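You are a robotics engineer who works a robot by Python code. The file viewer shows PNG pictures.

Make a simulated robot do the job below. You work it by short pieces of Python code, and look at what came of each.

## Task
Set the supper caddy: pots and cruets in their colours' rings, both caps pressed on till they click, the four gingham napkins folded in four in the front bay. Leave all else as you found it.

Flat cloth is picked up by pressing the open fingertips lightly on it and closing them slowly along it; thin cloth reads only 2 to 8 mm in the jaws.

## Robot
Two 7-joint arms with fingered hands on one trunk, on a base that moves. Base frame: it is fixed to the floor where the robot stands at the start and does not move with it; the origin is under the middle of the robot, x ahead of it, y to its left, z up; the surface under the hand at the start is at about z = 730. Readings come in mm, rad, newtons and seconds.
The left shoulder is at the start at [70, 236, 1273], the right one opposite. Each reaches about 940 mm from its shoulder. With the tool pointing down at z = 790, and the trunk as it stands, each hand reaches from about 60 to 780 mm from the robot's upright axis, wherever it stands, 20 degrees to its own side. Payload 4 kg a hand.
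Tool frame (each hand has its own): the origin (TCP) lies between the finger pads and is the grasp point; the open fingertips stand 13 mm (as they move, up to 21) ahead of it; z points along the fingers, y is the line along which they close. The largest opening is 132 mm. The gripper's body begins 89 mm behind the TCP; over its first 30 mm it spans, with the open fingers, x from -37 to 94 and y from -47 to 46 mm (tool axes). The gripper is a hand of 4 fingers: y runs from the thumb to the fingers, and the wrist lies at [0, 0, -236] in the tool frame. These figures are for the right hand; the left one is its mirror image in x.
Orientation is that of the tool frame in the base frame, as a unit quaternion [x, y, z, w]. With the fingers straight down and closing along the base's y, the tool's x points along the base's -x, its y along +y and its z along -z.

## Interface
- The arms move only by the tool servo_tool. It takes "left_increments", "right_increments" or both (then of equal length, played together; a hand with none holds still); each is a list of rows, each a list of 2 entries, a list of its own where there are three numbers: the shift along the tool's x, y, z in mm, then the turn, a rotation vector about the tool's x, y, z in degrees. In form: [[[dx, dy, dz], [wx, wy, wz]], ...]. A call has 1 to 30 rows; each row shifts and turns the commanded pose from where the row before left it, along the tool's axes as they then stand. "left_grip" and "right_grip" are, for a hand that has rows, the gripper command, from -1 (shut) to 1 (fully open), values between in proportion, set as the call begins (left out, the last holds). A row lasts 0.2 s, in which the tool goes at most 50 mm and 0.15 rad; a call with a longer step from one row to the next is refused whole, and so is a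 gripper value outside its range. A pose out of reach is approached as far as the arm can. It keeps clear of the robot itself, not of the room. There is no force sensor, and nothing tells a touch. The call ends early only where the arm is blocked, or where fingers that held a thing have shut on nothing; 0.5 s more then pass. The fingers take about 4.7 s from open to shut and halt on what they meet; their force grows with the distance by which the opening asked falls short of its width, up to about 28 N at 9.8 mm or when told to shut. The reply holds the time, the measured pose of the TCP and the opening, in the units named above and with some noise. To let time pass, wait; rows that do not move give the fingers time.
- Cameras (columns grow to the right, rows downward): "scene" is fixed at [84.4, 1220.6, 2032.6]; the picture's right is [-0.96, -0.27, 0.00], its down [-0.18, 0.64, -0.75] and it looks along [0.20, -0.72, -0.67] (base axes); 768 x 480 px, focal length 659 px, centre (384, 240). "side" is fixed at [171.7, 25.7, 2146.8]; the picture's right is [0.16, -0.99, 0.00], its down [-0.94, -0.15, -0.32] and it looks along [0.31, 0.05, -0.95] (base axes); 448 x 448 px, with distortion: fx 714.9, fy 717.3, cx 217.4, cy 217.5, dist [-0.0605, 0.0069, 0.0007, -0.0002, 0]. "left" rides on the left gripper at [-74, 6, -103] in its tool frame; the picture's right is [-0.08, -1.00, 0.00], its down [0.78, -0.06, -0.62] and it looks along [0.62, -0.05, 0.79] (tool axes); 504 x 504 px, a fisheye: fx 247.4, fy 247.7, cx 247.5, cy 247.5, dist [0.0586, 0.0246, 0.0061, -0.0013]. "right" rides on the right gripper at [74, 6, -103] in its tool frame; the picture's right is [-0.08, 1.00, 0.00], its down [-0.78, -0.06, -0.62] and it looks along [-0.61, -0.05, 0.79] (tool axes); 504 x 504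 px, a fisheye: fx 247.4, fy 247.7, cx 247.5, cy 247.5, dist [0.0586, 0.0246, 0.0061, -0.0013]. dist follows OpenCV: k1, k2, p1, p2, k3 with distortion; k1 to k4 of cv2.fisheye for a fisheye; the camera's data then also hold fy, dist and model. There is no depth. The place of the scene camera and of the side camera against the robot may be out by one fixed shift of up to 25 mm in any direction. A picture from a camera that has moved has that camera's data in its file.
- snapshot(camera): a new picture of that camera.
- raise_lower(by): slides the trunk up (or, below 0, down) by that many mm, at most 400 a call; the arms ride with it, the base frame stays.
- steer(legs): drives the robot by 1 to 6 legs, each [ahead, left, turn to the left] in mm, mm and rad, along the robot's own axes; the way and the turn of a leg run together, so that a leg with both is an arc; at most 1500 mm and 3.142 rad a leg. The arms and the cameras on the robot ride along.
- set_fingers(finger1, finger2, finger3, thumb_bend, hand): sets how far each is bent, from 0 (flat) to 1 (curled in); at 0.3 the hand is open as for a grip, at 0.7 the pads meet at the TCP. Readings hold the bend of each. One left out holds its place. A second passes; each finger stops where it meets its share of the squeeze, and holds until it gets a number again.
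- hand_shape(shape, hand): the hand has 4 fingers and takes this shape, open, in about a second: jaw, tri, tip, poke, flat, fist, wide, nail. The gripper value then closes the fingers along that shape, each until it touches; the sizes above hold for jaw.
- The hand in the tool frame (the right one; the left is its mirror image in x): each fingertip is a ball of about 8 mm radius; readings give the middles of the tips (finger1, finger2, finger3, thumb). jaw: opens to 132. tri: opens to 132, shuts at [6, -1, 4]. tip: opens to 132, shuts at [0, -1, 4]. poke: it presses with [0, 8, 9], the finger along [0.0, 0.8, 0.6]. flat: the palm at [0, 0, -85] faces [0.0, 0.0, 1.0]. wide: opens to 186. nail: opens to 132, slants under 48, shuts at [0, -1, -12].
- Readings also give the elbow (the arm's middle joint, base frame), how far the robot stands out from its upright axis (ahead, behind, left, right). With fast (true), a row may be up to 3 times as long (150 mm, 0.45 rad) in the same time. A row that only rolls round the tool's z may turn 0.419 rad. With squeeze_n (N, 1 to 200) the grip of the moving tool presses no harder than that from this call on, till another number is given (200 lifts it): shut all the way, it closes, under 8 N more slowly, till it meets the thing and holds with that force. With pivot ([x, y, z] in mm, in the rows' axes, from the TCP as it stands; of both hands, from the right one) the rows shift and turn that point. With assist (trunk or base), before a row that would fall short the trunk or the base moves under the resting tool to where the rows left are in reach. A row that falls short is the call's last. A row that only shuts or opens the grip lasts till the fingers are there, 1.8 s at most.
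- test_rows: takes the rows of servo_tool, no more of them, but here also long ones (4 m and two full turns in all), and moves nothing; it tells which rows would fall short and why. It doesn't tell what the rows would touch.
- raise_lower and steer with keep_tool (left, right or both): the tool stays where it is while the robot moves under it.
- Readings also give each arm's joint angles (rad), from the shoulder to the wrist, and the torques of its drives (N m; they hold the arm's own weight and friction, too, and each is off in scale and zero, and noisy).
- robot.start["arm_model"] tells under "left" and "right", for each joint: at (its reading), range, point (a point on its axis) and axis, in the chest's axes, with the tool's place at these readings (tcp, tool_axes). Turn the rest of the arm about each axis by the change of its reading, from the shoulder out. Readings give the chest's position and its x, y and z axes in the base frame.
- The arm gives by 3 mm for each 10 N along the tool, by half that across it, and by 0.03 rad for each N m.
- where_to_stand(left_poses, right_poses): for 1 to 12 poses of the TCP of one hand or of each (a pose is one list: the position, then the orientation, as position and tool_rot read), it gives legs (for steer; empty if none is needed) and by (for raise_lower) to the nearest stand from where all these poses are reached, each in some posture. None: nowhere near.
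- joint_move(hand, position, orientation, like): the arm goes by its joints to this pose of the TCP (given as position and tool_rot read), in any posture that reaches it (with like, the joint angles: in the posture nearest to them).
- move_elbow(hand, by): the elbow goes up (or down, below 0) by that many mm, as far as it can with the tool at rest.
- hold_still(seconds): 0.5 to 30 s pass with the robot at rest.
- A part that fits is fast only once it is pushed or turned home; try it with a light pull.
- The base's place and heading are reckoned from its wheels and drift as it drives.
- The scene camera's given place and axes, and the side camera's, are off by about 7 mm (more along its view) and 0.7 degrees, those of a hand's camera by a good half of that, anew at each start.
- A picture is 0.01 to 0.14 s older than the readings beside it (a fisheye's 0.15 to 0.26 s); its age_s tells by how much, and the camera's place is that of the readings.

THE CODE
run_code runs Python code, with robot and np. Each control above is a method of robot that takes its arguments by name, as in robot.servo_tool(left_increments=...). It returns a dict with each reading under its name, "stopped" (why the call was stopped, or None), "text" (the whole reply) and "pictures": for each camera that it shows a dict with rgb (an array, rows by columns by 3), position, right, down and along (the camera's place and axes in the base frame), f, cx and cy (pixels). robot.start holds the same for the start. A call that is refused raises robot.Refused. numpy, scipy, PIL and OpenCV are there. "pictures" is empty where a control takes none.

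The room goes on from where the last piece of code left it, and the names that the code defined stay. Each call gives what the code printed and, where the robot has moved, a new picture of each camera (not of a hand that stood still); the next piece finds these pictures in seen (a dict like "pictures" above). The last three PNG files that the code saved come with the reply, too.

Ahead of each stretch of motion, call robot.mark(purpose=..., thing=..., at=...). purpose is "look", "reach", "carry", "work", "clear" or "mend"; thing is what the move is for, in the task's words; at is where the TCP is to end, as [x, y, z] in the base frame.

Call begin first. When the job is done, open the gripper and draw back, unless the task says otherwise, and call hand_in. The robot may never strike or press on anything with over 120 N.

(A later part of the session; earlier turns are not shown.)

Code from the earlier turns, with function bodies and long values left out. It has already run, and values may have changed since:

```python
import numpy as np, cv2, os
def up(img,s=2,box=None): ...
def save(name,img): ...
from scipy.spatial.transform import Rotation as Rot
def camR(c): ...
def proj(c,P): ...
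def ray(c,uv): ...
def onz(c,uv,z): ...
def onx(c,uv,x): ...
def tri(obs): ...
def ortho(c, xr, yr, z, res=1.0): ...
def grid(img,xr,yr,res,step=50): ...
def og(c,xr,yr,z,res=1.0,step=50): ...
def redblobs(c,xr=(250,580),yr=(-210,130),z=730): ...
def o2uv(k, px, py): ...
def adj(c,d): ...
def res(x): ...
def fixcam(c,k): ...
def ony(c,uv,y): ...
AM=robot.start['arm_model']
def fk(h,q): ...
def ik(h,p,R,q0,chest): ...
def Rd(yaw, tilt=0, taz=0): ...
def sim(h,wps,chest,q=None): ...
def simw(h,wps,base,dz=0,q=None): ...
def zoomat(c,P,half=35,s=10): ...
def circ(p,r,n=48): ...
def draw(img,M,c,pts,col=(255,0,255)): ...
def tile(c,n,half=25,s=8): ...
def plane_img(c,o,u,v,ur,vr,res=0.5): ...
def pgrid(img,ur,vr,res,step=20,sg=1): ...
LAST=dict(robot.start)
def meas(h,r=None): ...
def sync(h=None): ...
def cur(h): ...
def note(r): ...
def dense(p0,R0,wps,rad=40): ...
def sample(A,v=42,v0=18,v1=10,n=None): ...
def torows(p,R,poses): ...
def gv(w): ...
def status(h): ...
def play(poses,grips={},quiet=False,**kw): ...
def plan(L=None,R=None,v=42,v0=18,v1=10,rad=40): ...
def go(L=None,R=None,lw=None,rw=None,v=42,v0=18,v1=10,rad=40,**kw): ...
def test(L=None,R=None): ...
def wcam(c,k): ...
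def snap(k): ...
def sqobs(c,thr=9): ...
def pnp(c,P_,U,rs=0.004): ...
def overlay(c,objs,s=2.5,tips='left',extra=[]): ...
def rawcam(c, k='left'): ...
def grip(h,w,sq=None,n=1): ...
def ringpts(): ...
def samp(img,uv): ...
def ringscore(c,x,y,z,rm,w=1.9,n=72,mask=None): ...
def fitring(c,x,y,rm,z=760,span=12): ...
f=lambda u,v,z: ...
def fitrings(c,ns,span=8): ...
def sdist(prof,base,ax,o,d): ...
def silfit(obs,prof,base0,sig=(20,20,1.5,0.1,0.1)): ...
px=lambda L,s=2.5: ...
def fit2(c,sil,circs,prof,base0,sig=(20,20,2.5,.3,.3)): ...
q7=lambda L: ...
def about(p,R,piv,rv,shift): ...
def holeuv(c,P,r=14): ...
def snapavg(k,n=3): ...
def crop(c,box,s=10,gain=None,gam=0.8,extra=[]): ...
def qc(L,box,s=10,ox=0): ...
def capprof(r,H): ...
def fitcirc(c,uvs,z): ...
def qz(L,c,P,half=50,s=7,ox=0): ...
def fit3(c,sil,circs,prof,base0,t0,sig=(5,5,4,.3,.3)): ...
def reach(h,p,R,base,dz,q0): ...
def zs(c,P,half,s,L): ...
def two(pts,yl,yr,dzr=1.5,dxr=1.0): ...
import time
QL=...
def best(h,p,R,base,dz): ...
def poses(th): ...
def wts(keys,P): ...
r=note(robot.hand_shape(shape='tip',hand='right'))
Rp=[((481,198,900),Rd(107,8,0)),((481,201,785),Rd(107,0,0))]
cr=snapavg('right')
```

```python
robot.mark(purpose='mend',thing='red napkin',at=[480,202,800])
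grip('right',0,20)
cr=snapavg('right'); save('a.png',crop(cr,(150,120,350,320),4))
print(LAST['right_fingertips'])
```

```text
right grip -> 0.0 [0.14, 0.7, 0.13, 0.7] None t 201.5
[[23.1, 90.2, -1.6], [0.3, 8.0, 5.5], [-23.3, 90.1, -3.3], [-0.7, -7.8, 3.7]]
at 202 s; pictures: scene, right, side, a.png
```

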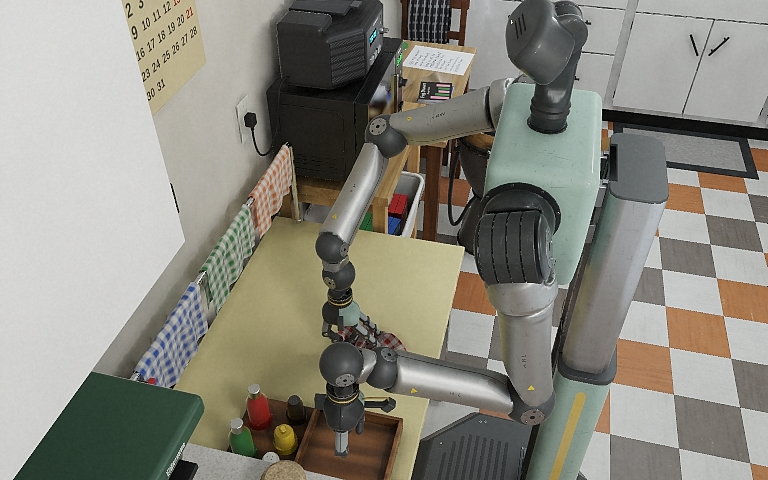

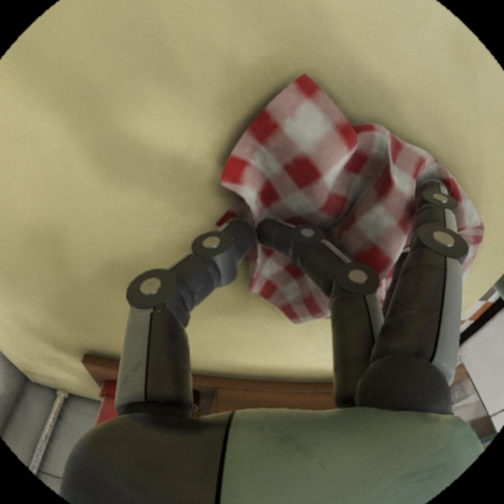

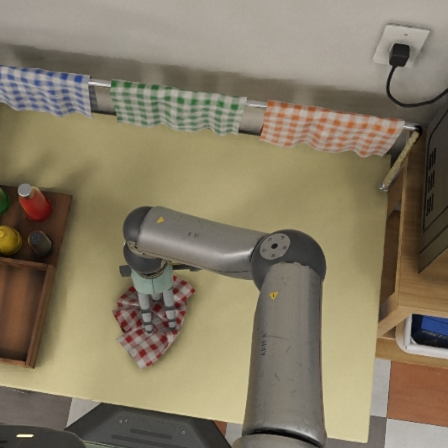

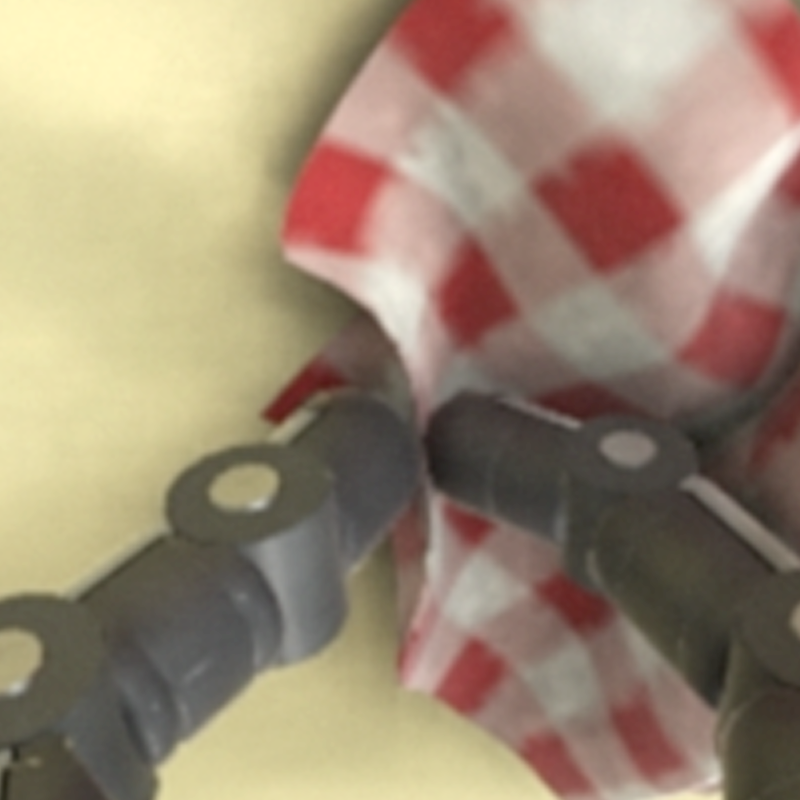

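```python
Rp=[((478,200,830),Rd(107,0,0)),((460,150,1000),Rd(100,0,0)),((450,90,1160),Rd(90,0,0))]
Lp=[((375,490,915),Rd(170,15,-45)),((420,400,950),Rd(125,45,-70)),((440,330,950),Rd(90,70,-90))]
test(L=Lp,R=Rp)
q=simw('left',[('p%d'%i,p,R) for i,(p,R) in enumerate([cur('left')]+Lp)],(28,204,0.4),80,LAST['left_joint angles'])
```

```text
left hand would fall short: row 7, 8, 9, 10, 11, 12, 13, 14, 15, 16, 17, 18 (row 7: the arm would meet the robot's body; short by 16.0 mm and 0.14 rad; another posture of the arm reaches the last pose; with assist the robot looks for a place from which the rows are in reach)
left fingertips at the last pose, as now bent (base frame): [[412.0, 339.0, 926.0], [412.0, 331.0, 947.0], [412.0, 323.0, 969.0], [464.0, 333.0, 948.0]]
right fingertips at the last pose, as now bent (base frame): [[359.0, 72.0, 1161.0], [440.0, 95.0, 1154.0], [358.0, 118.0, 1161.0], [456.0, 95.0, 1155.0]]
p0 err 0.0 [-0.29, 0.03, 0.26, 2.23, 0.25, -1.98, -1.9] [  25.   457.  1012.2]
p1 err 0.0 [-0.25, -0.23, 0.33, 2.35, 0.3, -1.95, -2.42] [  40.8  369.4 1016.2]
p2 err 99.3 [-0.16, -0.38, 0.13, 2.34, 0.39, -1.99, -2.98] [  76.8  314.3 1028.5]
p3 err 241.0 [-0.19, -0.38, -0.21, 2.36, 0.37, -1.99, -2.98] [  66.7  304.2 1033.3]
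at 202 s; pictures: scene, side
```

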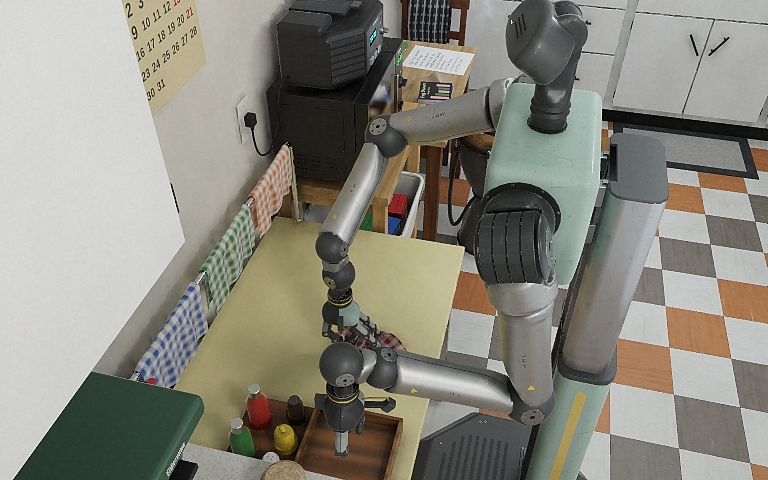

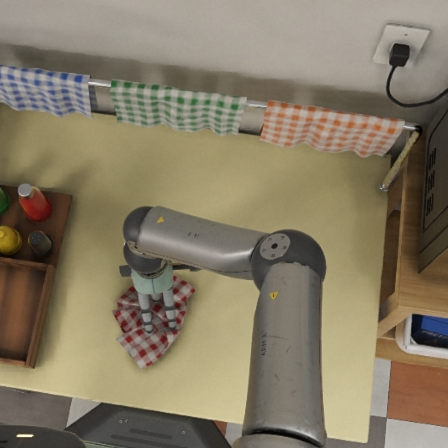

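```python
go(R=Rp,v=36,v0=10)
cs=snapavg('scene'); cr=snapavg('right'); cd=snapavg('side')
save('a.png',zoomat(cs,[450,90,970],100,4.5)[0])
```

```text
right at [ 450.9   87.9 1159.9] off cmd [ 0.9 -2.1 -0.1] ang 0.3 w 0.0 bend [0.26, 0.7, 0.19, 0.7] q [2.24, 0.53, -1.96, 2.17, -1.21, 0.45, 0.04] elb [351.0, -174.0, 1541.0] t 205.1
at 206 s; pictures: scene, right, side, a.png
```

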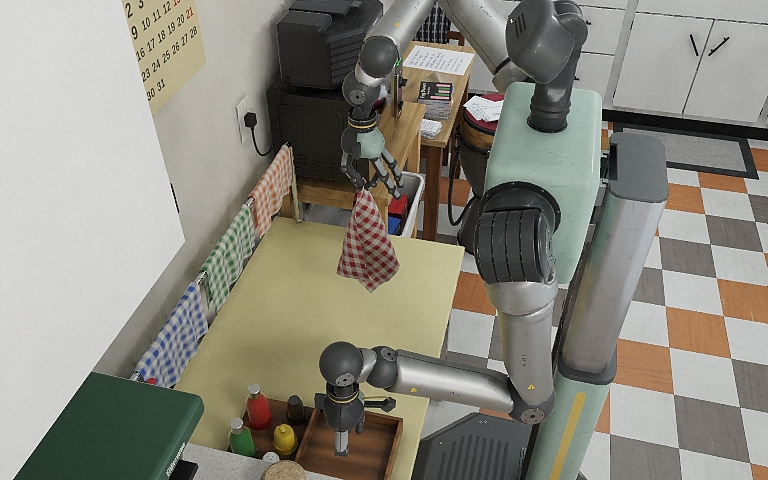

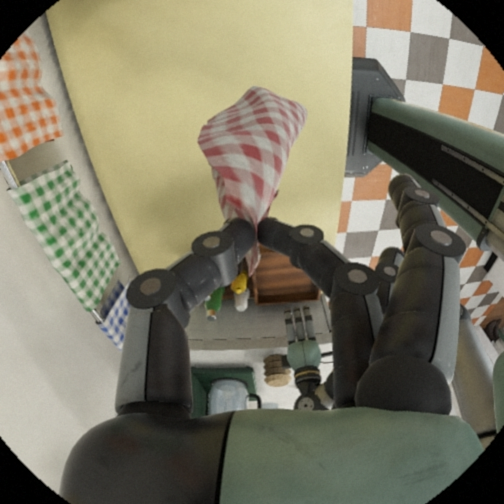

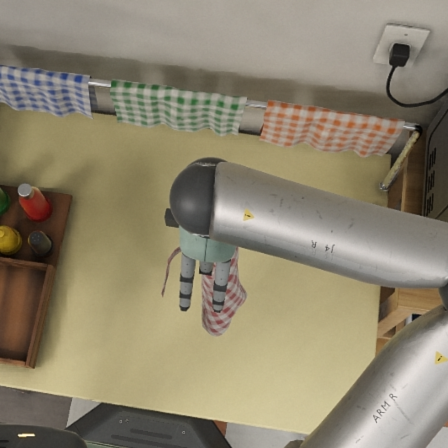

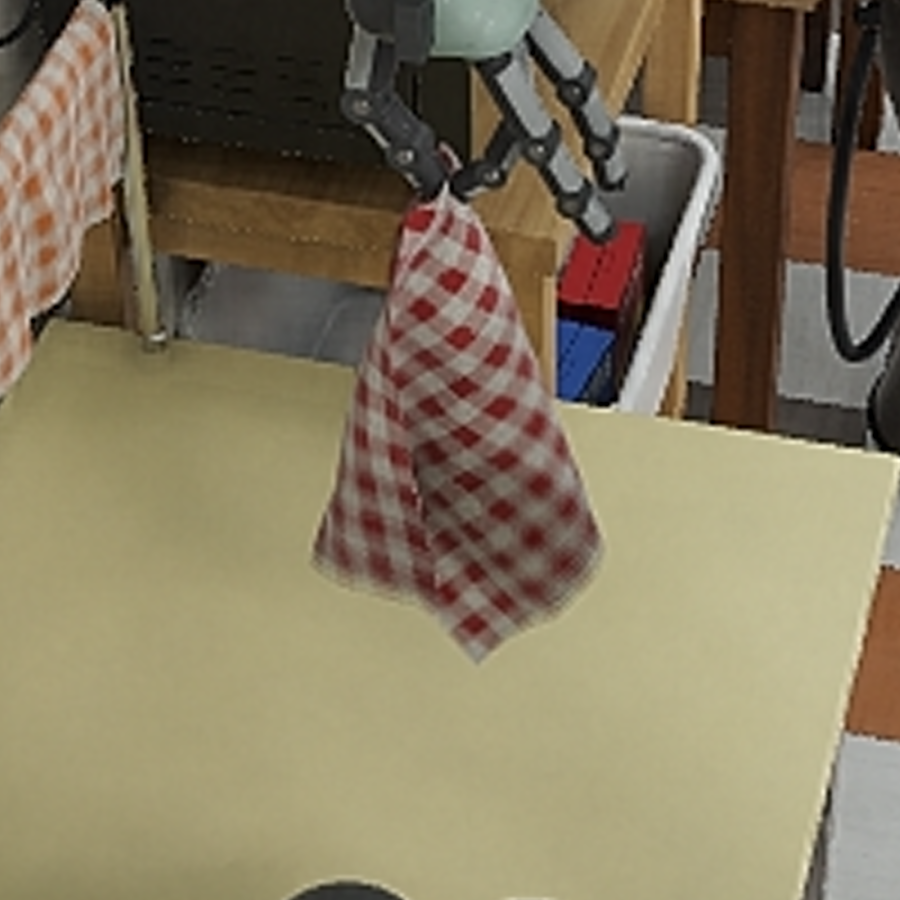

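```python
time.sleep(3)
cs=snapavg('scene'); cd=snapavg('side'); cl=snapavg('left')
save('a.png',crop(cs,(325,180,415,300),8))
save('b.png',crop(cd,(145,225,265,345),8))
r=robot.snapshot(camera='right'); print(r.get('right_bend'),r.get('clock'))
```

```text
None None
at 211 s; pictures: a.png, b.png
```

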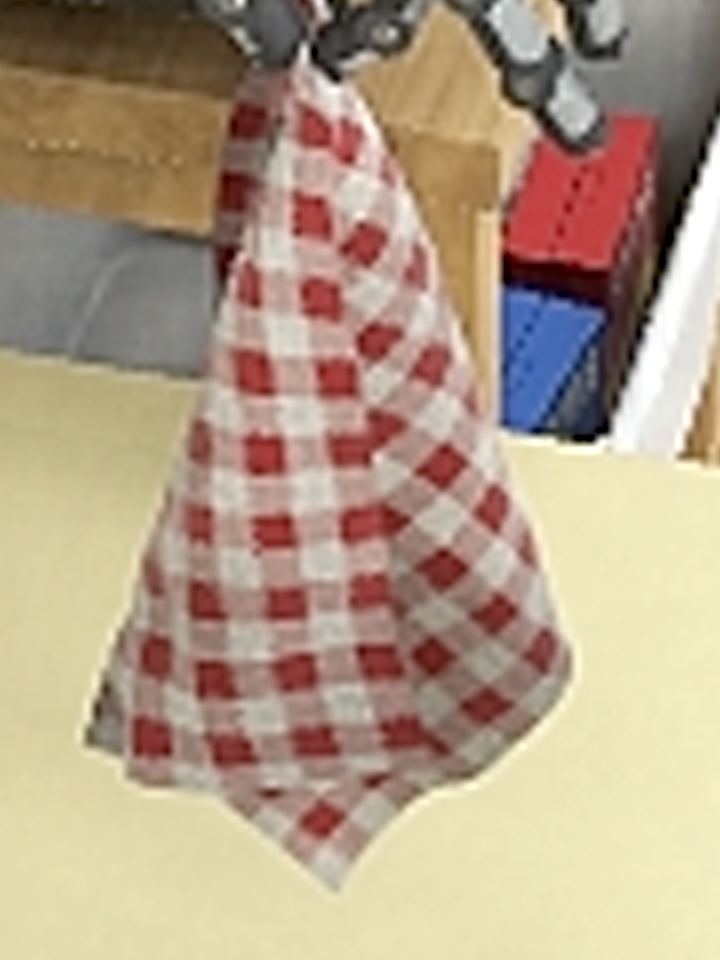

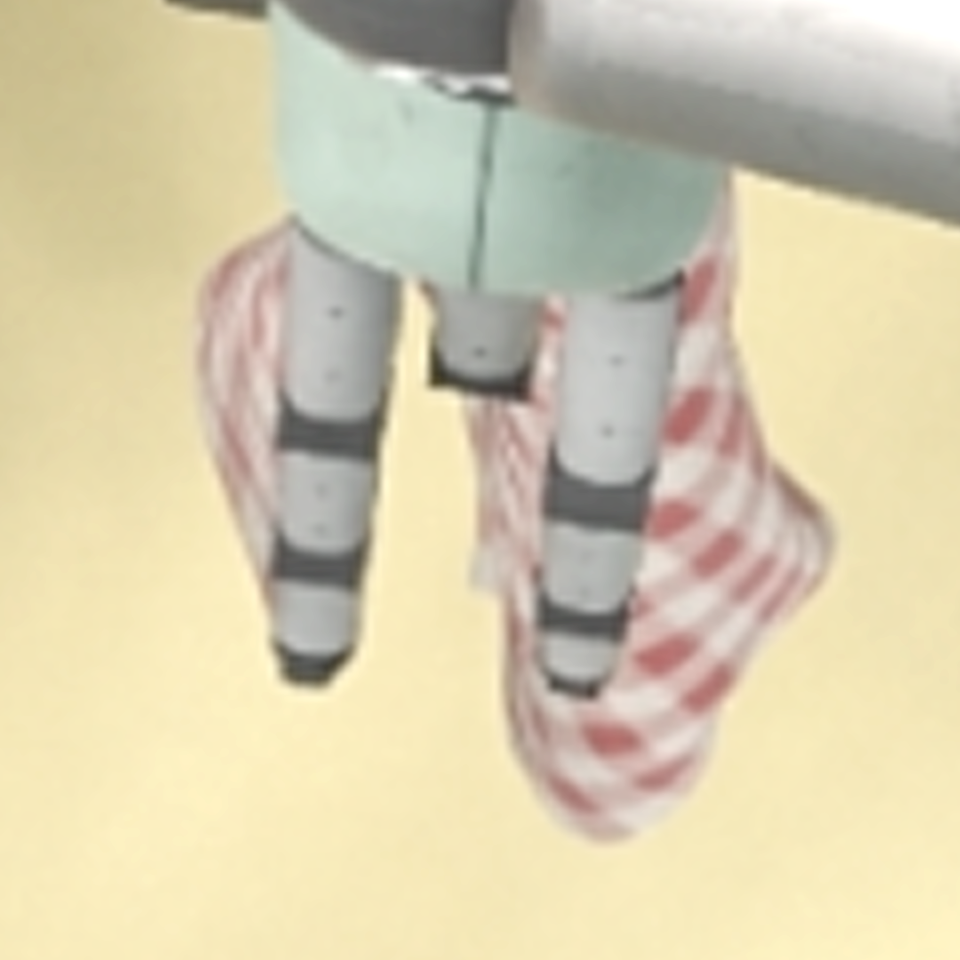

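```python
A,res=tri([(cs,(381.3,276.3)),(cd,(181,304))]); print(A,res,np.linalg.norm(A-meas('right')[0]))
B,res=tri([(cs,(341,277.5)),(cd,(171,263))]); print(B,res)
C,res=tri([(cs,(367.3,291.3)),(cd,(205,298))]); print(C,res)
BASE=(28.4,204,0.4); DZ=80
def armpts(h,q):
    Rb=Rot.from_euler('z',BASE[2],degrees=True).as_matrix(); tb=np.array([BASE[0],BASE[1],0.]); chest=np.array([3,0,1273.+DZ])
    p,R,pts=fk(h,q); return Rb@(p+chest)+tb,Rb@R,(pts+chest)@Rb.T+tb
def ikw(h,p,R,q0):
    Rb=Rot.from_euler('z',BASE[2],degrees=True).as_matrix(); tb=np.array([BASE[0],BASE[1],0.]); chest=np.array([3,0,1273.+DZ])
    q,e,el=ik(h,Rb.T@(np.array(p,float)-tb),Rb.T@R,np.array(q0,float),chest); return q,e,Rb@el+tb
q0=np.array(LAST['left_joint angles'])
for tgt in [((470,260,930),Rd(110,70,-70)),((450,300,960),Rd(110,50,-70))]:
  for qq in QL+[np.array([0.9,0.6,-1.2,1.9,-0.5,0,0])]:
    q,e,el=ikw('left',*tgt,qq); print(np.round(q,2),round(e,1),el)
q,e,el=ikw('left',(470,260,930),Rd(110,70,-70),[0.9,0.6,-1.2,1.9,-0.5,0,0])
for t in np.linspace(0,1,9):
    p,R,pts=armpts('left',q0+(q-q0)*t); print(p.round(),'z',R[:,2].round(2),'cam',(p+R@[-90,0,-115]).round(),'wrist',pts[5].round(),'elb',pts[3].round())
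```

```text
[400.  137.8 924.2] [np.float64(6.7286196295245), np.float64(6.728619629524779)] 246.21100635917608
[479.9 169.8 925.4] [np.float64(4.762468856361658), np.float64(4.762468856361659)]
[442.2 104.3 826.2] [np.float64(2.098662900022136), np.float64(2.0986629000219956)]
[ 1.   1.  -2.   1.9  0.2  0.2 -0.7] 0.0 [ 269.2  718.4 1235.2]
[-0.1  0.3  0.   1.8 -1.3 -0.1 -1.3] 0.0 [  88.1  541.9 1020. ]
[ 0.5  1.  -1.3  1.9 -0.1  0.2 -0.9] 0.0 [ 199.7  721.7 1176.3]
[ 1.1  1.  -2.1  1.9  0.3  0.2 -0.7] 0.0 [ 277.2  715.7 1241.1]
[ 0.6  1.  -1.4  1.9 -0.1  0.2 -0.8] 0.0 [ 209.9  723.6 1185.8]
[ 1.5  1.1 -2.2  2.2 -0.1 -0.1 -0.5] 0.0 [ 270.   739.9 1318.1]
[-0.1 -0.4 -0.1  2.3  0.4 -1.9 -3. ] 104.0 [  81.   307.  1031.2]
[ 0.7  1.2 -1.3  2.2 -0.5 -0.1 -0.6] 0.0 [ 209.5  747.8 1235.7]
[ 1.4  1.1 -2.1  2.2 -0.2 -0.1 -0.5] 0.0 [ 258.   744.5 1303.2]
[ 0.8  1.2 -1.3  2.2 -0.5 -0.1 -0.6] 0.0 [ 212.6  748.4 1240.4]
[351. 551. 883.] z [-0.  0. -1.] cam [262. 537. 998.] wrist [ 351.  550. 1120.] elb [  23.  456. 1013.]
[471. 534. 916.] z [ 0.3  0.1 -0.9] cam [349. 519. 995.] wrist [ 397.  502. 1138.] elb [  62.  493. 1010.]
[567. 485. 963.] z [ 0.6  0.1 -0.8] cam [ 426.  486. 1001.] wrist [ 424.  453. 1149.] elb [  99.  530. 1017.]
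[ 627.  414. 1007.] z [ 0.8  0.  -0.6] cam [ 484.  443. 1008.] wrist [ 437.  411. 1148.] elb [ 134.  566. 1031.]
[ 647.  337. 1033.] z [ 0.9 -0.2 -0.4] cam [ 517.  396. 1005.] wrist [ 438.  383. 1133.] elb [ 164.  601. 1052.]
[ 632.  271. 1033.] z [ 0.8 -0.4 -0.3] cam [524. 359. 988.] wrist [ 432.  373. 1107.] elb [ 187.  635. 1079.]
[ 591.  232. 1008.] z [ 0.7 -0.6 -0.3] cam [508. 342. 958.] wrist [ 423.  384. 1075.] elb [ 204.  667. 1112.]
[535. 229. 968.] z [ 0.5 -0.8 -0.3] cam [473. 352. 919.] wrist [ 411.  417. 1041.] elb [ 211.  697. 1148.]
[470. 260. 930.] z [ 0.3 -0.9 -0.3] cam [423. 390. 885.] wrist [ 394.  469. 1011.] elb [ 210.  724. 1186.]
at 211 s; pictures: none, as the robot has not moved
```

```python
tgt=((425,255,935),Rd(118,80,-62))
for Lp in ([((400,500,900),Rd(185,25,-10)),((470,400,930),Rd(170,55,-20)),((470,310,940),Rd(140,75,-45)),tgt],
           [((380,490,890),Rd(185,25,-70)),((410,390,905),Rd(170,55,-70)),((420,300,925),Rd(140,75,-65)),tgt],
           [((380,470,880),Rd(180,10,-70)),((420,370,880),Rd(160,40,-70)),((425,300,910),Rd(135,70,-65)),tgt]):
    test(L=Lp)
```

```text
left hand would fall short: row 5, 6, 7, 8, 9, 10, 11, 12, 13, 14, 15, 16, 17 (row 5: the arm would meet the robot's body; short by 25.0 mm and 0.122 rad; another posture of the arm reaches the last pose; with assist the robot looks for a place from which the rows are in reach)
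left fingertips at the last pose, as now bent (base frame): [[401.0, 248.0, 911.0], [402.0, 245.0, 934.0], [404.0, 241.0, 956.0], [447.0, 271.0, 934.0]]
left hand would fall short: row 3, 4, 5, 6, 7, 8, 9, 10, 11, 12, 13, 14, 15 (row 3: the arm would meet the robot's body; short by 7.0 mm and 0.035 rad; another posture of the arm reaches the last pose; with assist the robot looks for a place from which the rows are in reach)
left fingertips at the last pose, as now bent (base frame): [[401.0, 248.0, 911.0], [403.0, 244.0, 934.0], [404.0, 241.0, 956.0], [448.0, 270.0, 934.0]]
left hand would fall short: row 6, 8, 9, 10, 11, 12, 13, 14, 15, 16 (row 6: the arm would meet the robot's body; short by 24.0 mm and 0.14 rad; another posture of the arm reaches the last pose; with assist the robot looks for a place from which the rows are in reach)
left fingertips at the last pose, as now bent (base frame): [[401.0, 248.0, 911.0], [403.0, 244.0, 933.0], [404.0, 241.0, 956.0], [448.0, 270.0, 934.0]]
at 212 s; pictures: scene, side
```

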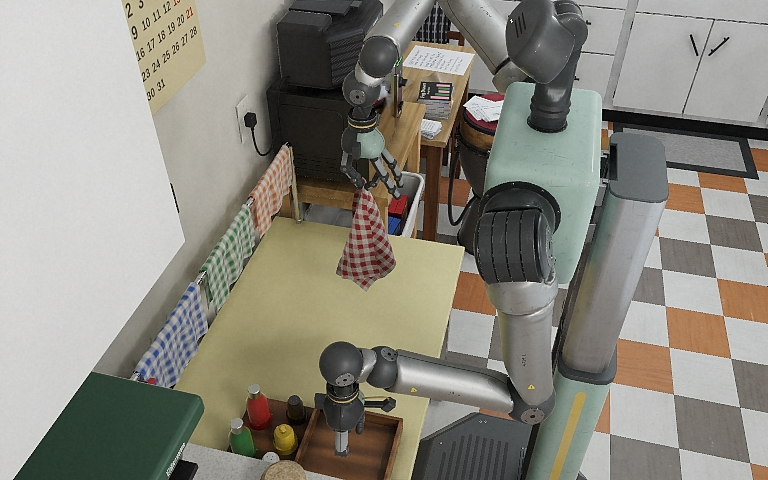

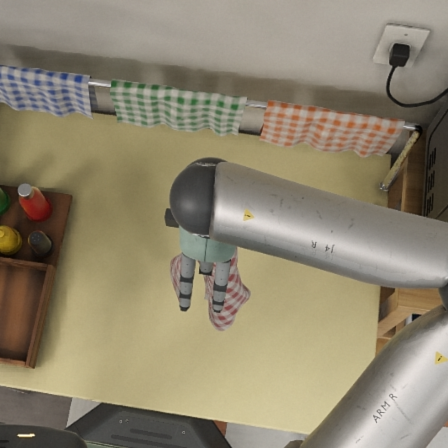

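```python
robot.mark(purpose='reach',thing='red napkin',at=[425,255,935])
r=note(robot.move_elbow(hand='left',by=300)); print(r['stopped']); status('left'); print(r['right_bend'],r['right_fingertips'])
Lp=[((380,470,905),Rd(172,15,-70)),((412,360,925),Rd(145,48,-66)),tgt]
test(L=Lp)
```

```text
None
left at [352.5 550.5 883.2] off cmd [ 0.5 -1.   0.2] ang 0.1 w 34.4 bend [0.6, 0.6, 0.6, 0.59] q [-0.32, 0.29, 0.04, 2.23, 0.74, -2.01, -2.05] elb [17.0, 547.0, 1029.0] t 213.2
[0.26, 0.7, 0.19, 0.7] [[23.0, 77.8, 3.3], [0.3, 8.0, 5.5], [-22.3, 84.0, 1.8], [-0.7, -7.8, 3.7]]
left hand would fall short: row 4, 5, 6, 7, 8, 9, 10, 11, 12, 13, 14, 15, 16, 17 (row 4: the arm would meet the robot's body; short by 14.0 mm and 0.07 rad; another posture of the arm reaches the last pose; with assist the robot looks for a place from which the rows are in reach)
left fingertips at the last pose, as now bent (base frame): [[401.0, 248.0, 911.0], [403.0, 244.0, 933.0], [404.0, 241.0, 956.0], [448.0, 271.0, 934.0]]
at 213 s; pictures: scene, side
```

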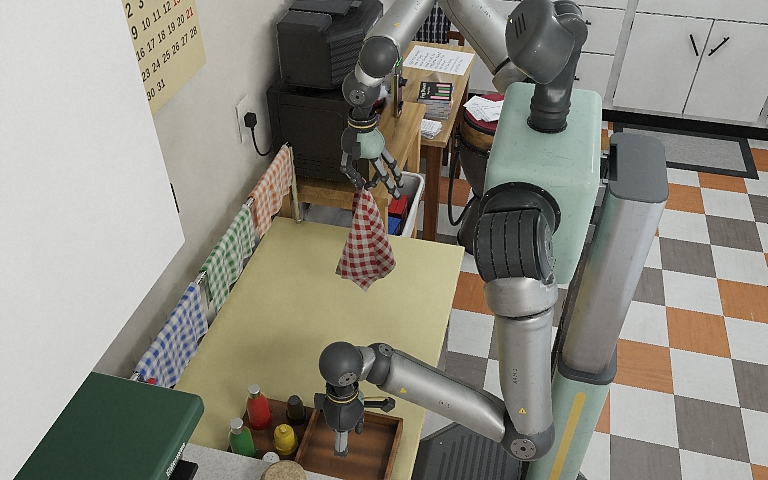

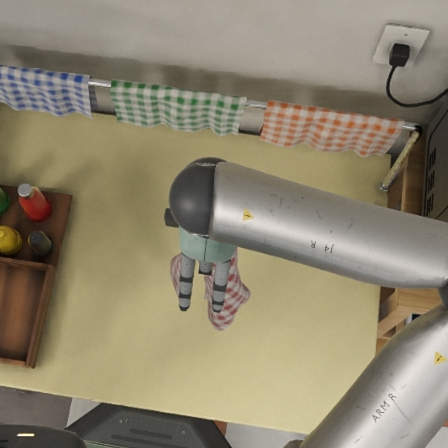

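```python
q0=np.array(LAST['left_joint angles'])
def jpath(h,q0,q,n=9,show=True):
    Ps=[]
    for t in np.linspace(0,1,n):
        p,R,pts=armpts(h,q0+(q-q0)*t); Ps.append(p)
        if show: print(p.round(),'z',R[:,2].round(2),'cam',(p+R@[-90 if h=='left' else 90,0,-115]).round(),'wrist',pts[5].round(),'elb',pts[3].round())
    Ps=np.array(Ps); d=Ps[-1]-Ps[0]; d/=np.linalg.norm(d); e=Ps-Ps[0]; return np.linalg.norm(e-np.outer(e@d,d),axis=1).max()
for tg in [((425,255,935),Rd(118,80,-62)),((455,270,935),Rd(125,75,-55))]:
    q,e,el=ikw('left',*tg,[0.6,0.9,-1.3,1.9,-0.1,0.2,-0.8]); print(q.round(2),e,el); print('dev',jpath('left',q0,q))
    q,e,el=ikw('left',*tg,[0.1,0.7,-0.6,1.9,-0.6,0.0,-1.0]); print(q.round(2),e,el); print('dev',jpath('left',q0,q))
```

```text
[ 0.3  1.  -1.4  2.   0.2  0.2 -0.9] 0.0027861494041512853 [ 161.9  724.6 1163.2]
[351. 550. 884.] z [-0. -0. -1.] cam [262. 536. 999.] wrist [ 351.  550. 1120.] elb [  20.  540. 1028.]
[434. 551. 894.] z [ 0.2  0.2 -0.9] cam [320. 528. 982.] wrist [ 378.  509. 1120.] elb [  47.  566. 1032.]
[511. 527. 918.] z [ 0.5  0.2 -0.8] cam [375. 512. 970.] wrist [ 392.  471. 1114.] elb [  73.  591. 1040.]
[568. 480. 946.] z [ 0.7  0.2 -0.7] cam [423. 486. 961.] wrist [ 396.  439. 1102.] elb [  97.  616. 1052.]
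[597. 416. 967.] z [ 0.9 -0.  -0.5] cam [456. 452. 951.] wrist [ 391.  417. 1083.] elb [ 118.  639. 1068.]
[593. 350. 976.] z [ 0.9 -0.2 -0.3] cam [468. 415. 937.] wrist [ 379.  407. 1059.] elb [ 135.  662. 1088.]
[558. 294. 970.] z [ 0.8 -0.5 -0.3] cam [456. 383. 916.] wrist [ 362.  411. 1031.] elb [ 148.  684. 1110.]
[499. 261. 953.] z [ 0.7 -0.7 -0.2] cam [420. 366. 890.] wrist [ 341.  429. 1002.] elb [ 158.  705. 1136.]
[425. 255. 935.] z [ 0.5 -0.9 -0.2] cam [364. 369. 866.] wrist [316. 460. 976.] elb [ 162.  725. 1163.]
dev 212.2803720309687
[-0.2  0.8 -0.5  2.  -0.3  0.2 -1.2] 0.0030430616212700936 [  57.1  673.6 1097.5]
[351. 550. 884.] z [-0. -0. -1.] cam [262. 536. 999.] wrist [ 351.  550. 1120.] elb [  20.  540. 1028.]
[407. 580. 883.] z [ 0.2  0.2 -1. ] cam [298. 554. 976.] wrist [ 364.  532. 1110.] elb [  24.  558. 1033.]
[469. 583. 893.] z [ 0.4  0.3 -0.9] cam [340. 562. 958.] wrist [ 372.  513. 1097.] elb [  29.  576. 1039.]
[523. 556. 907.] z [ 0.6  0.3 -0.7] cam [382. 556. 943.] wrist [ 375.  495. 1081.] elb [  34.  594. 1047.]
[560. 503. 919.] z [ 0.8  0.1 -0.6] cam [417. 533. 928.] wrist [ 373.  480. 1062.] elb [  39.  611. 1055.]
[569. 433. 927.] z [ 0.9 -0.1 -0.5] cam [438. 496. 912.] wrist [ 365.  468. 1041.] elb [  43.  627. 1064.]
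[547. 360. 929.] z [ 0.8 -0.4 -0.4] cam [437. 450. 895.] wrist [ 353.  460. 1020.] elb [  48.  643. 1074.]
[496. 297. 930.] z [ 0.7 -0.7 -0.3] cam [412. 405. 878.] wrist [336. 457. 997.] elb [  53.  659. 1085.]
[425. 255. 935.] z [ 0.5 -0.9 -0.2] cam [364. 369. 866.] wrist [316. 460. 976.] elb [  57.  674. 1097.]
dev 192.14289786921694
[ 0.3  1.1 -1.3  2.   0.3  0.1 -0.9] 0.0031700341779352975 [ 164.2  727.3 1168.1]
[351. 550. 884.] z [-0. -0. -1.] cam [262. 536. 999.] wrist [ 351.  550. 1120.] elb [  20.  540. 1028.]
[431. 550. 896.] z [ 0.2  0.2 -1. ] cam [318. 527. 985.] wrist [ 378.  510. 1123.] elb [  48.  566. 1032.]
[505. 528. 920.] z [ 0.5  0.2 -0.8] cam [371. 511. 975.] wrist [ 392.  472. 1120.] elb [  75.  592. 1040.]
[561. 485. 947.] z [ 0.7  0.2 -0.7] cam [417. 486. 968.] wrist [ 397.  441. 1111.] elb [  99.  617. 1053.]
[592. 428. 968.] z [ 0.8  0.  -0.5] cam [449. 456. 959.] wrist [ 392.  419. 1095.] elb [ 120.  642. 1070.]
[594. 367. 978.] z [ 0.9 -0.2 -0.4] cam [463. 423. 946.] wrist [ 382.  409. 1073.] elb [ 138.  665. 1090.]
[568. 315. 972.] z [ 0.9 -0.4 -0.3] cam [455. 395. 926.] wrist [ 366.  412. 1047.] elb [ 151.  687. 1114.]
[520. 281. 956.] z [ 0.7 -0.6 -0.3] cam [426. 379. 902.] wrist [ 347.  428. 1021.] elb [ 160.  708. 1140.]
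[455. 270. 935.] z [ 0.6 -0.8 -0.3] cam [378. 380. 878.] wrist [324. 457. 996.] elb [ 164.  727. 1168.]
dev 190.25383625406513
[-0.3  0.8 -0.5  2.  -0.3  0.1 -1.1] 0.0031653951396039006 [  56.2  671.5 1095.7]
[351. 550. 884.] z [-0. -0. -1.] cam [262. 536. 999.] wrist [ 351.  550. 1120.] elb [  20.  540. 1028.]
[403. 579. 884.] z [ 0.2  0.2 -1. ] cam [295. 552. 979.] wrist [ 363.  533. 1112.] elb [  24.  558. 1033.]
[461. 584. 894.] z [ 0.4  0.3 -0.9] cam [334. 559. 962.] wrist [ 371.  515. 1102.] elb [  29.  576. 1039.]
[514. 562. 909.] z [ 0.6  0.3 -0.8] cam [373. 555. 949.] wrist [ 374.  497. 1088.] elb [  33.  593. 1046.]
[552. 516. 922.] z [ 0.8  0.1 -0.6] cam [408. 535. 935.] wrist [ 373.  482. 1072.] elb [  38.  610. 1054.]
[567. 453. 930.] z [ 0.8 -0.1 -0.5] cam [430. 503. 921.] wrist [ 367.  470. 1055.] elb [  43.  626. 1063.]
[555. 384. 933.] z [ 0.8 -0.3 -0.4] cam [434. 461. 906.] wrist [ 356.  461. 1035.] elb [  47.  642. 1073.]
[516. 319. 934.] z [ 0.7 -0.6 -0.3] cam [417. 417. 891.] wrist [ 342.  456. 1016.] elb [  52.  657. 1084.]
[455. 270. 935.] z [ 0.6 -0.8 -0.3] cam [378. 380. 878.] wrist [324. 457. 996.] elb [  56.  671. 1096.]
dev 177.46818831817424
at 213 s; pictures: none, as the robot has not moved
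```

```python
def RZ(a): return Rot.from_euler('z',a,degrees=True).as_matrix()
def hz(az,lean): return Rd(180+az,lean,az)   # camera on the body side
def fromwrist(w,R): return np.array(w,float)+236*R[:,2]
tg=((455,270,935),hz(-55,75))
for ws in ([((385,520,1115),hz(0,20)),((390,480,1080),hz(-20,45)),((365,465,1040),hz(-40,65))],
           [((380,540,1120),hz(-10,20)),((380,530,1090),hz(-35,45)),((360,500,1040),hz(-50,65))],
           [((400,500,1125),hz(5,15)),((410,460,1090),hz(-5,40)),((380,450,1040),hz(-30,65))]):
    Lp=[(fromwrist(w,R),R) for w,R in ws]+[tg]
    print([p.round().tolist() for p,R in Lp[:-1]]); test(L=Lp)
```

```text
[[466.0, 520.0, 893.0], [547.0, 423.0, 913.0], [529.0, 328.0, 940.0]]
left hand would fall short: row 6, 7, 8, 9, 10, 11, 12, 13, 14, 15, 16 (row 6: the arm would meet the robot's body; short by 31.0 mm and 0.14 rad; another posture of the arm reaches the last pose; with assist the robot looks for a place from which the rows are in reach)
left fingertips at the last pose, as now bent (base frame): [[431.0, 262.0, 911.0], [434.0, 257.0, 933.0], [438.0, 252.0, 955.0], [476.0, 289.0, 934.0]]
[[459.0, 526.0, 898.0], [517.0, 434.0, 923.0], [497.0, 336.0, 940.0]]
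left hand would fall short: row 6, 7, 8, 9, 10, 11, 12, 13, 14, 15, 16 (row 6: the arm would meet the robot's body; short by 11.0 mm and 0.052 rad; another posture of the arm reaches the last pose; with assist the robot looks for a place from which the rows are in reach)
left fingertips at the last pose, as now bent (base frame): [[431.0, 262.0, 911.0], [435.0, 257.0, 933.0], [438.0, 252.0, 955.0], [476.0, 289.0, 934.0]]
[[461.0, 505.0, 897.0], [561.0, 447.0, 909.0], [565.0, 343.0, 940.0]]
left hand would fall short: row 7, 8, 9, 10, 11, 12, 13, 14, 15, 16, 17 (row 7: the arm would meet the robot's body; short by 31.0 mm and 0.14 rad; another posture of the arm reaches the last pose; with assist the robot looks for a place from which the rows are in reach)
left fingertips at the last pose, as now bent (base frame): [[431.0, 262.0, 911.0], [435.0, 257.0, 933.0], [438.0, 252.0, 955.0], [476.0, 289.0, 934.0]]
at 213 s; pictures: scene, side
```

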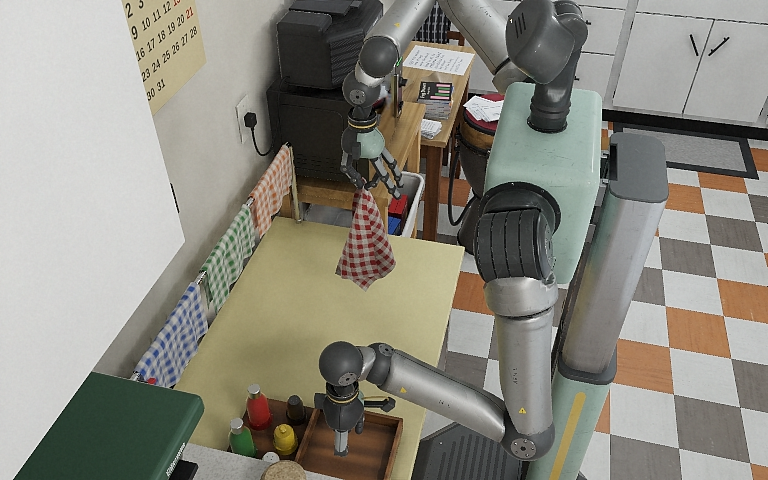

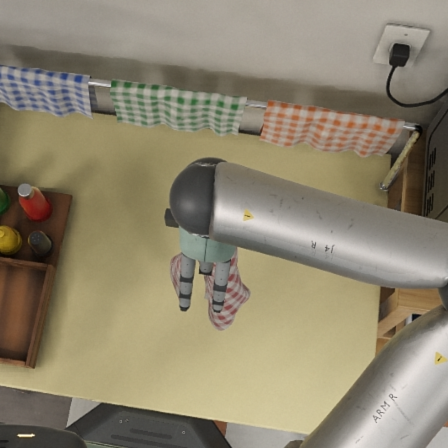

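```python
R1=hz(-20,28); p1=fromwrist((380,540,1115),R1); print(p1)
test(L=[(p1,R1)])
go(L=[(p1,R1)])
r=note(robot.move_elbow(hand='left',by=280)); print(r['stopped']); status('left')
Lp=[((490,380,935),hz(-45,55)),tg]
test(L=Lp)
```

```text
[484.1 502.1 906.6]
left hand would fall short: row 7, 8 (row 7: the arm would meet the robot's body; short by 11.0 mm and 0.052 rad; another posture of the arm reaches the last pose; with assist the robot looks for a place from which the rows are in reach)
left fingertips at the last pose, as now bent (base frame): [[456.0, 490.0, 891.0], [475.0, 483.0, 902.0], [494.0, 476.0, 913.0], [492.0, 532.0, 904.0]]
SHORT
clock: 215.2
left_position: [465.6, 513.5, 903.2]
left_tool_rot: [0.967, -0.139, 0.208, 0.038]
left_gripper_width: 34.4
left_shape: jaw
left_bend: [0.6, 0.6, 0.6, 0.59]
left_fingertips: [[-22.8, 24.7, 5.1], [-0.5, 24.6, 4.8], [22.9, 25.1, 5.4], [0.7, -27.4, 2.6]]
left_joint angles: [-0.119, -0.176, 0.239, 2.187, 0.775, -1.714, -2.901]
left_joint torques: [5.71, -0.17, -1.68, 7.09, -0.41, 0.21, 0.13]
left_elbow: [84.8, 392.1, 1008.0]
left hand out of reach, approached as far as the arm can: row 7 (row 7: the arm would meet the robot's body; short by 11.0 mm and 0.052 rad)
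right_position: [448.0, 94.5, 1158.8]
right_tool_rot: [0.709, -0.705, -0.001, -0.002]
right_gripper_width: 0.0
right_shape
left at [468.1 506.8 904.2] off cmd [-16.    4.7  -2.4] ang 5.0 w 34.4 bend [0.6, 0.6, 0.6, 0.59] q [-0.12, -0.18, 0.24, 2.19, 0.78, -1.71, -2.9] elb [85.0, 392.0, 1008.0] t 215.2
Traceback (most recent call last):
  File "code108", line 4, in <module>
    go(L=[(p1,R1)])
    ~~^^^^^^^^^^^^^
  File "code10", line 82, in go
    return play(plan(L,R,v,v0,v1,rad),{'left':None if lw is None else gv(lw),'right':None if rw is None else gv(rw)},**kw)
  File "code10", line 73, in play
    print('SHORT'); print(r['text'][:700]); status(h); sync(h); raise RuntimeError('short')
                                                                ^^^^^^^^^^^^^^^^^^^^^^^^^^^
RuntimeError: short
at 215 s; pictures: scene, left, side
```

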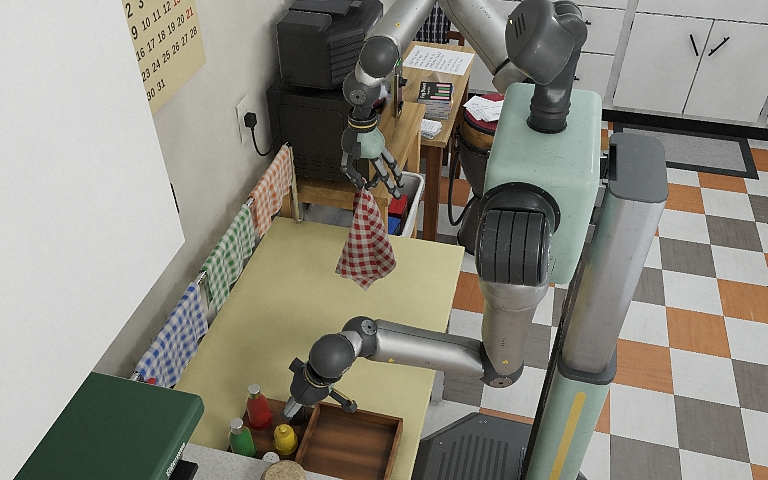

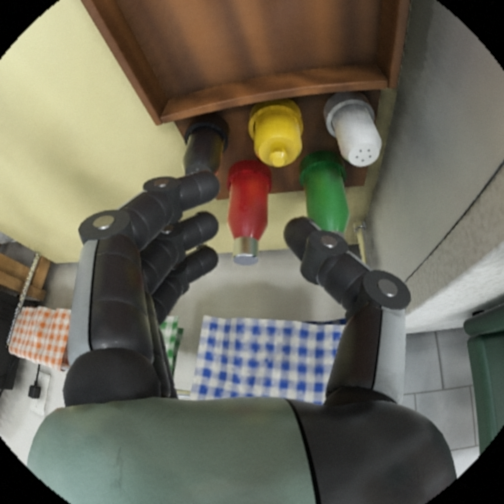

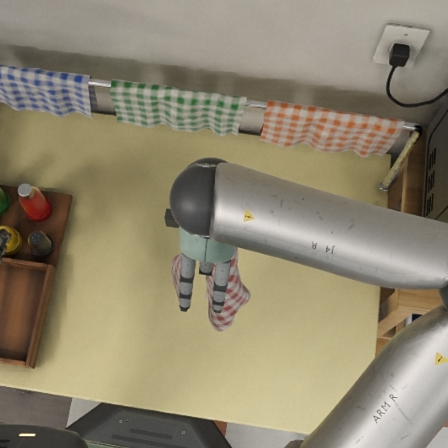

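```python
q0=np.array(LAST['left_joint angles'])
for tg in [((455,270,935),hz(-55,75)),((500,290,960),hz(-45,65)),((520,300,990),hz(-45,65))]:
    q,e,el=ikw('left',*tg,[0.8,0.9,-1.4,1.9,-0.1,0.0,-0.8]); print(q.round(2),e,el); print('dev',jpath('left',q0,q))
def ok(L=None,R=None):
    args={}
    A={h:dense(*cur(h),w) for h,w in (('left',L),('right',R)) if w is not None}
    n=min(30,max(len(sample(a)) for a in A.values()))
    for h,a in A.items(): args[h+'_increments']=torows(*cur(h),sample(a,n=n))
    t=robot.test_rows(**args)['text']
    good='fall short' not in t
    if not good: print(t[:600])
    return good
def gos(L=None,R=None,**kw):
    if not ok(L,R): raise RuntimeError('not in reach; nothing moved')
    return go(L=L,R=R,**kw)
```

```text
[ 0.4  1.1 -1.5  2.   0.3  0.1 -0.9] 0.003456196096701633 [ 180.2  728.7 1177.2]
[466. 508. 907.] z [ 0.4 -0.1 -0.9] cam [342. 545. 974.] wrist [ 372.  538. 1121.] elb [  87.  386. 1009.]
[550. 509. 961.] z [ 0.6  0.1 -0.8] cam [ 413.  532. 1008.] wrist [ 415.  497. 1155.] elb [ 111.  433. 1005.]
[ 616.  482. 1021.] z [ 0.8  0.1 -0.7] cam [ 472.  502. 1036.] wrist [ 438.  450. 1174.] elb [ 135.  480. 1009.]
[ 656.  428. 1072.] z [ 0.9  0.1 -0.4] cam [ 515.  460. 1052.] wrist [ 444.  406. 1175.] elb [ 155.  527. 1021.]
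[ 665.  361. 1097.] z [ 1.  -0.1 -0.2] cam [ 537.  412. 1050.] wrist [ 437.  373. 1156.] elb [ 172.  573. 1040.]
[ 645.  298. 1090.] z [ 1.  -0.3 -0.1] cam [ 536.  370. 1026.] wrist [ 419.  360. 1122.] elb [ 184.  617. 1066.]
[ 600.  255. 1052.] z [ 0.9 -0.5 -0.1] cam [508. 345. 982.] wrist [ 395.  369. 1078.] elb [ 190.  658. 1098.]
[535. 245. 995.] z [ 0.7 -0.7 -0.2] cam [455. 347. 927.] wrist [ 363.  403. 1034.] elb [ 189.  696. 1136.]
[455. 270. 935.] z [ 0.6 -0.8 -0.3] cam [378. 380. 878.] wrist [324. 457. 996.] elb [ 180.  729. 1177.]
dev 268.9503754737702
[ 0.6  1.1 -1.4  2.2  0.2 -0.3 -0.7] 0.00362537650754534 [ 195.9  735.4 1197.6]
[466. 508. 907.] z [ 0.4 -0.1 -0.9] cam [342. 545. 974.] wrist [ 372.  538. 1121.] elb [  87.  386. 1009.]
[550. 505. 971.] z [ 0.6  0.  -0.8] cam [ 414.  530. 1017.] wrist [ 416.  499. 1165.] elb [ 116.  435. 1005.]
[ 614.  476. 1038.] z [ 0.7  0.1 -0.7] cam [ 470.  499. 1054.] wrist [ 439.  453. 1195.] elb [ 145.  484. 1011.]
[ 651.  424. 1093.] z [ 0.9  0.1 -0.5] cam [ 509.  456. 1078.] wrist [ 444.  409. 1205.] elb [ 170.  532. 1025.]
[ 661.  363. 1121.] z [ 0.9 -0.1 -0.3] cam [ 529.  411. 1082.] wrist [ 437.  376. 1196.] elb [ 190.  579. 1048.]
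[ 646.  306. 1116.] z [ 0.9 -0.2 -0.2] cam [ 528.  373. 1063.] wrist [ 423.  360. 1170.] elb [ 204.  624. 1078.]
[ 612.  270. 1080.] z [ 0.9 -0.4 -0.2] cam [ 506.  353. 1024.] wrist [ 403.  366. 1134.] elb [ 211.  665. 1114.]
[ 562.  264. 1023.] z [ 0.8 -0.6 -0.3] cam [463. 359. 974.] wrist [ 379.  394. 1095.] elb [ 208.  703. 1154.]
[500. 290. 960.] z [ 0.6 -0.6 -0.4] cam [399. 391. 927.] wrist [ 349.  441. 1060.] elb [ 196.  735. 1198.]
dev 238.96963130900326
[ 0.6  1.1 -1.4  2.2  0.1 -0.3 -0.6] 0.0031462786465274004 [ 200.9  743.1 1217. ]
[466. 508. 907.] z [ 0.4 -0.1 -0.9] cam [342. 545. 974.] wrist [ 372.  538. 1121.] elb [  87.  386. 1009.]
[554. 509. 977.] z [ 0.6  0.  -0.8] cam [ 417.  533. 1022.] wrist [ 417.  501. 1170.] elb [ 120.  437. 1005.]
[ 620.  481. 1053.] z [ 0.8  0.1 -0.6] cam [ 476.  502. 1065.] wrist [ 441.  456. 1204.] elb [ 151.  488. 1012.]
[ 659.  429. 1115.] z [ 0.9  0.1 -0.4] cam [ 518.  460. 1095.] wrist [ 447.  413. 1220.] elb [ 179.  538. 1029.]
[ 669.  366. 1150.] z [ 1.  -0.1 -0.3] cam [ 539.  415. 1104.] wrist [ 442.  381. 1214.] elb [ 202.  586. 1055.]
[ 655.  309. 1148.] z [ 0.9 -0.2 -0.2] cam [ 540.  377. 1089.] wrist [ 430.  367. 1192.] elb [ 216.  632. 1088.]
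[ 623.  274. 1112.] z [ 0.9 -0.4 -0.2] cam [ 520.  358. 1052.] wrist [ 414.  374. 1158.] elb [ 222.  674. 1128.]
[ 577.  270. 1054.] z [ 0.8 -0.6 -0.3] cam [ 480.  366. 1003.] wrist [ 394.  404. 1122.] elb [ 217.  712. 1172.]
[520. 300. 990.] z [ 0.6 -0.6 -0.4] cam [419. 401. 957.] wrist [ 369.  451. 1090.] elb [ 201.  743. 1217.]
dev 225.69671132975125
at 215 s; pictures: none, as the robot has not moved
```

```python
def selfmotion(h,q,step=0.08,n=40,sgn=1):
    q=np.array(q,float); p0,R0,_=fk(h,q); rg=np.array(AM[h]['range']); out=[]; prev=None
    for i in range(n):
        J=np.zeros((6,7))
        p,R,pts=fk(h,q)
        for k in range(7):
            d=np.zeros(7); d[k]=1e-5; pp,RR,_=fk(h,q+d); J[:3,k]=(pp-p)/1e-5; J[3:,k]=300*Rot.from_matrix(RR@R.T).as_rotvec()/1e-5
        v=np.linalg.svd(J)[2][-1]
        if prev is None: v=v*sgn
        elif v@prev<0: v=-v
        prev=v; q=q+step*v
        p,R,pts=fk(h,q); q=q-np.linalg.pinv(J)@np.concatenate([p-p0,300*Rot.from_matrix(R@R0.T).as_rotvec()])
        bad=np.where((q<rg[:,0])|(q>rg[:,1]))[0]
        out.append((q.copy(),armpts(h,q)[2][3],bad))
    return out
for sg in (1,-1):
    for q,el,bad in selfmotion('left',q0,0.15,36,sg)[::3]: print(sg,q.round(2),el.round(),bad+1)
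```

```text
1 [-0.1 -0.2  0.3  2.2  0.7 -1.7 -2.9] [  88.  371. 1012.] []
1 [-0.1 -0.4  0.4  2.2  0.3 -1.7 -2.7] [  99.  330. 1023.] []
1 [-0.  -0.5  0.6  2.2 -0.1 -1.7 -2.5] [ 119.  297. 1036.] [2]
1 [ 0.1 -0.6  0.8  2.2 -0.4 -1.7 -2.4] [ 147.  273. 1051.] [2]
1 [ 0.2 -0.6  1.   2.2 -0.8 -1.7 -2.2] [ 182.  257. 1069.] [2]
1 [ 0.4 -0.7  1.2  2.2 -1.1 -1.8 -2.1] [ 221.  250. 1089.] [2]
1 [ 0.6 -0.7  1.5  2.1 -1.4 -1.8 -2. ] [ 264.  249. 1115.] [2]
1 [ 0.8 -0.6  1.8  2.1 -1.6 -1.9 -1.9] [ 309.  258. 1146.] [2 5]
1 [ 1.  -0.6  2.   2.1 -1.9 -2.  -1.9] [ 354.  277. 1185.] [2 5]
1 [ 1.2 -0.5  2.3  2.1 -2.1 -2.1 -1.9] [ 395.  312. 1228.] [2 5 6]
1 [ 1.4 -0.3  2.6  2.  -2.3 -2.2 -2. ] [ 426.  365. 1271.] [3 5 6]
1 [ 1.5 -0.1  2.9  2.  -2.6 -2.3 -2.1] [ 441.  435. 1305.] [3 5 6]
-1 [-0.1 -0.1  0.2  2.2  0.9 -1.7 -3. ] [  86.  403. 1007.] []
-1 [-0.1  0.1  0.   2.1  1.2 -1.8 -3.1] [  90.  459. 1005.] [7]
-1 [-0.1  0.3 -0.1  2.1  1.6 -1.9 -3.2] [ 101.  524. 1015.] [5 7]
-1 [-0.   0.5 -0.3  2.1  1.9 -2.  -3.2] [ 122.  591. 1040.] [5 7]
-1 [ 0.1  0.7 -0.6  2.1  2.1 -2.1 -3.2] [ 152.  647. 1078.] [5 6 7]
-1 [ 0.3  0.8 -0.9  2.   2.3 -2.2 -3.1] [ 186.  682. 1119.] [5 6 7]
-1 [ 0.5  0.9 -1.2  2.   2.5 -2.2 -3. ] [ 219.  700. 1157.] [5 6 7]
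-1 [ 0.8  1.  -1.6  2.   2.6 -2.3 -2.9] [ 251.  707. 1191.] [5 6]
-1 [ 1.   0.9 -1.9  2.   2.7 -2.4 -2.9] [ 284.  703. 1223.] [5 6]
-1 [ 1.2  0.9 -2.3  2.   2.9 -2.4 -2.8] [ 320.  689. 1255.] [5 6]
-1 [ 1.4  0.7 -2.6  2.   3.  -2.4 -2.6] [ 360.  657. 1288.] [3 5 6]
-1 [ 1.5  0.5 -2.9  2.   3.2 -2.4 -2.5] [ 401.  604. 1313.] [3 5 6]
at 215 s; pictures: none, as the robot has not moved
```

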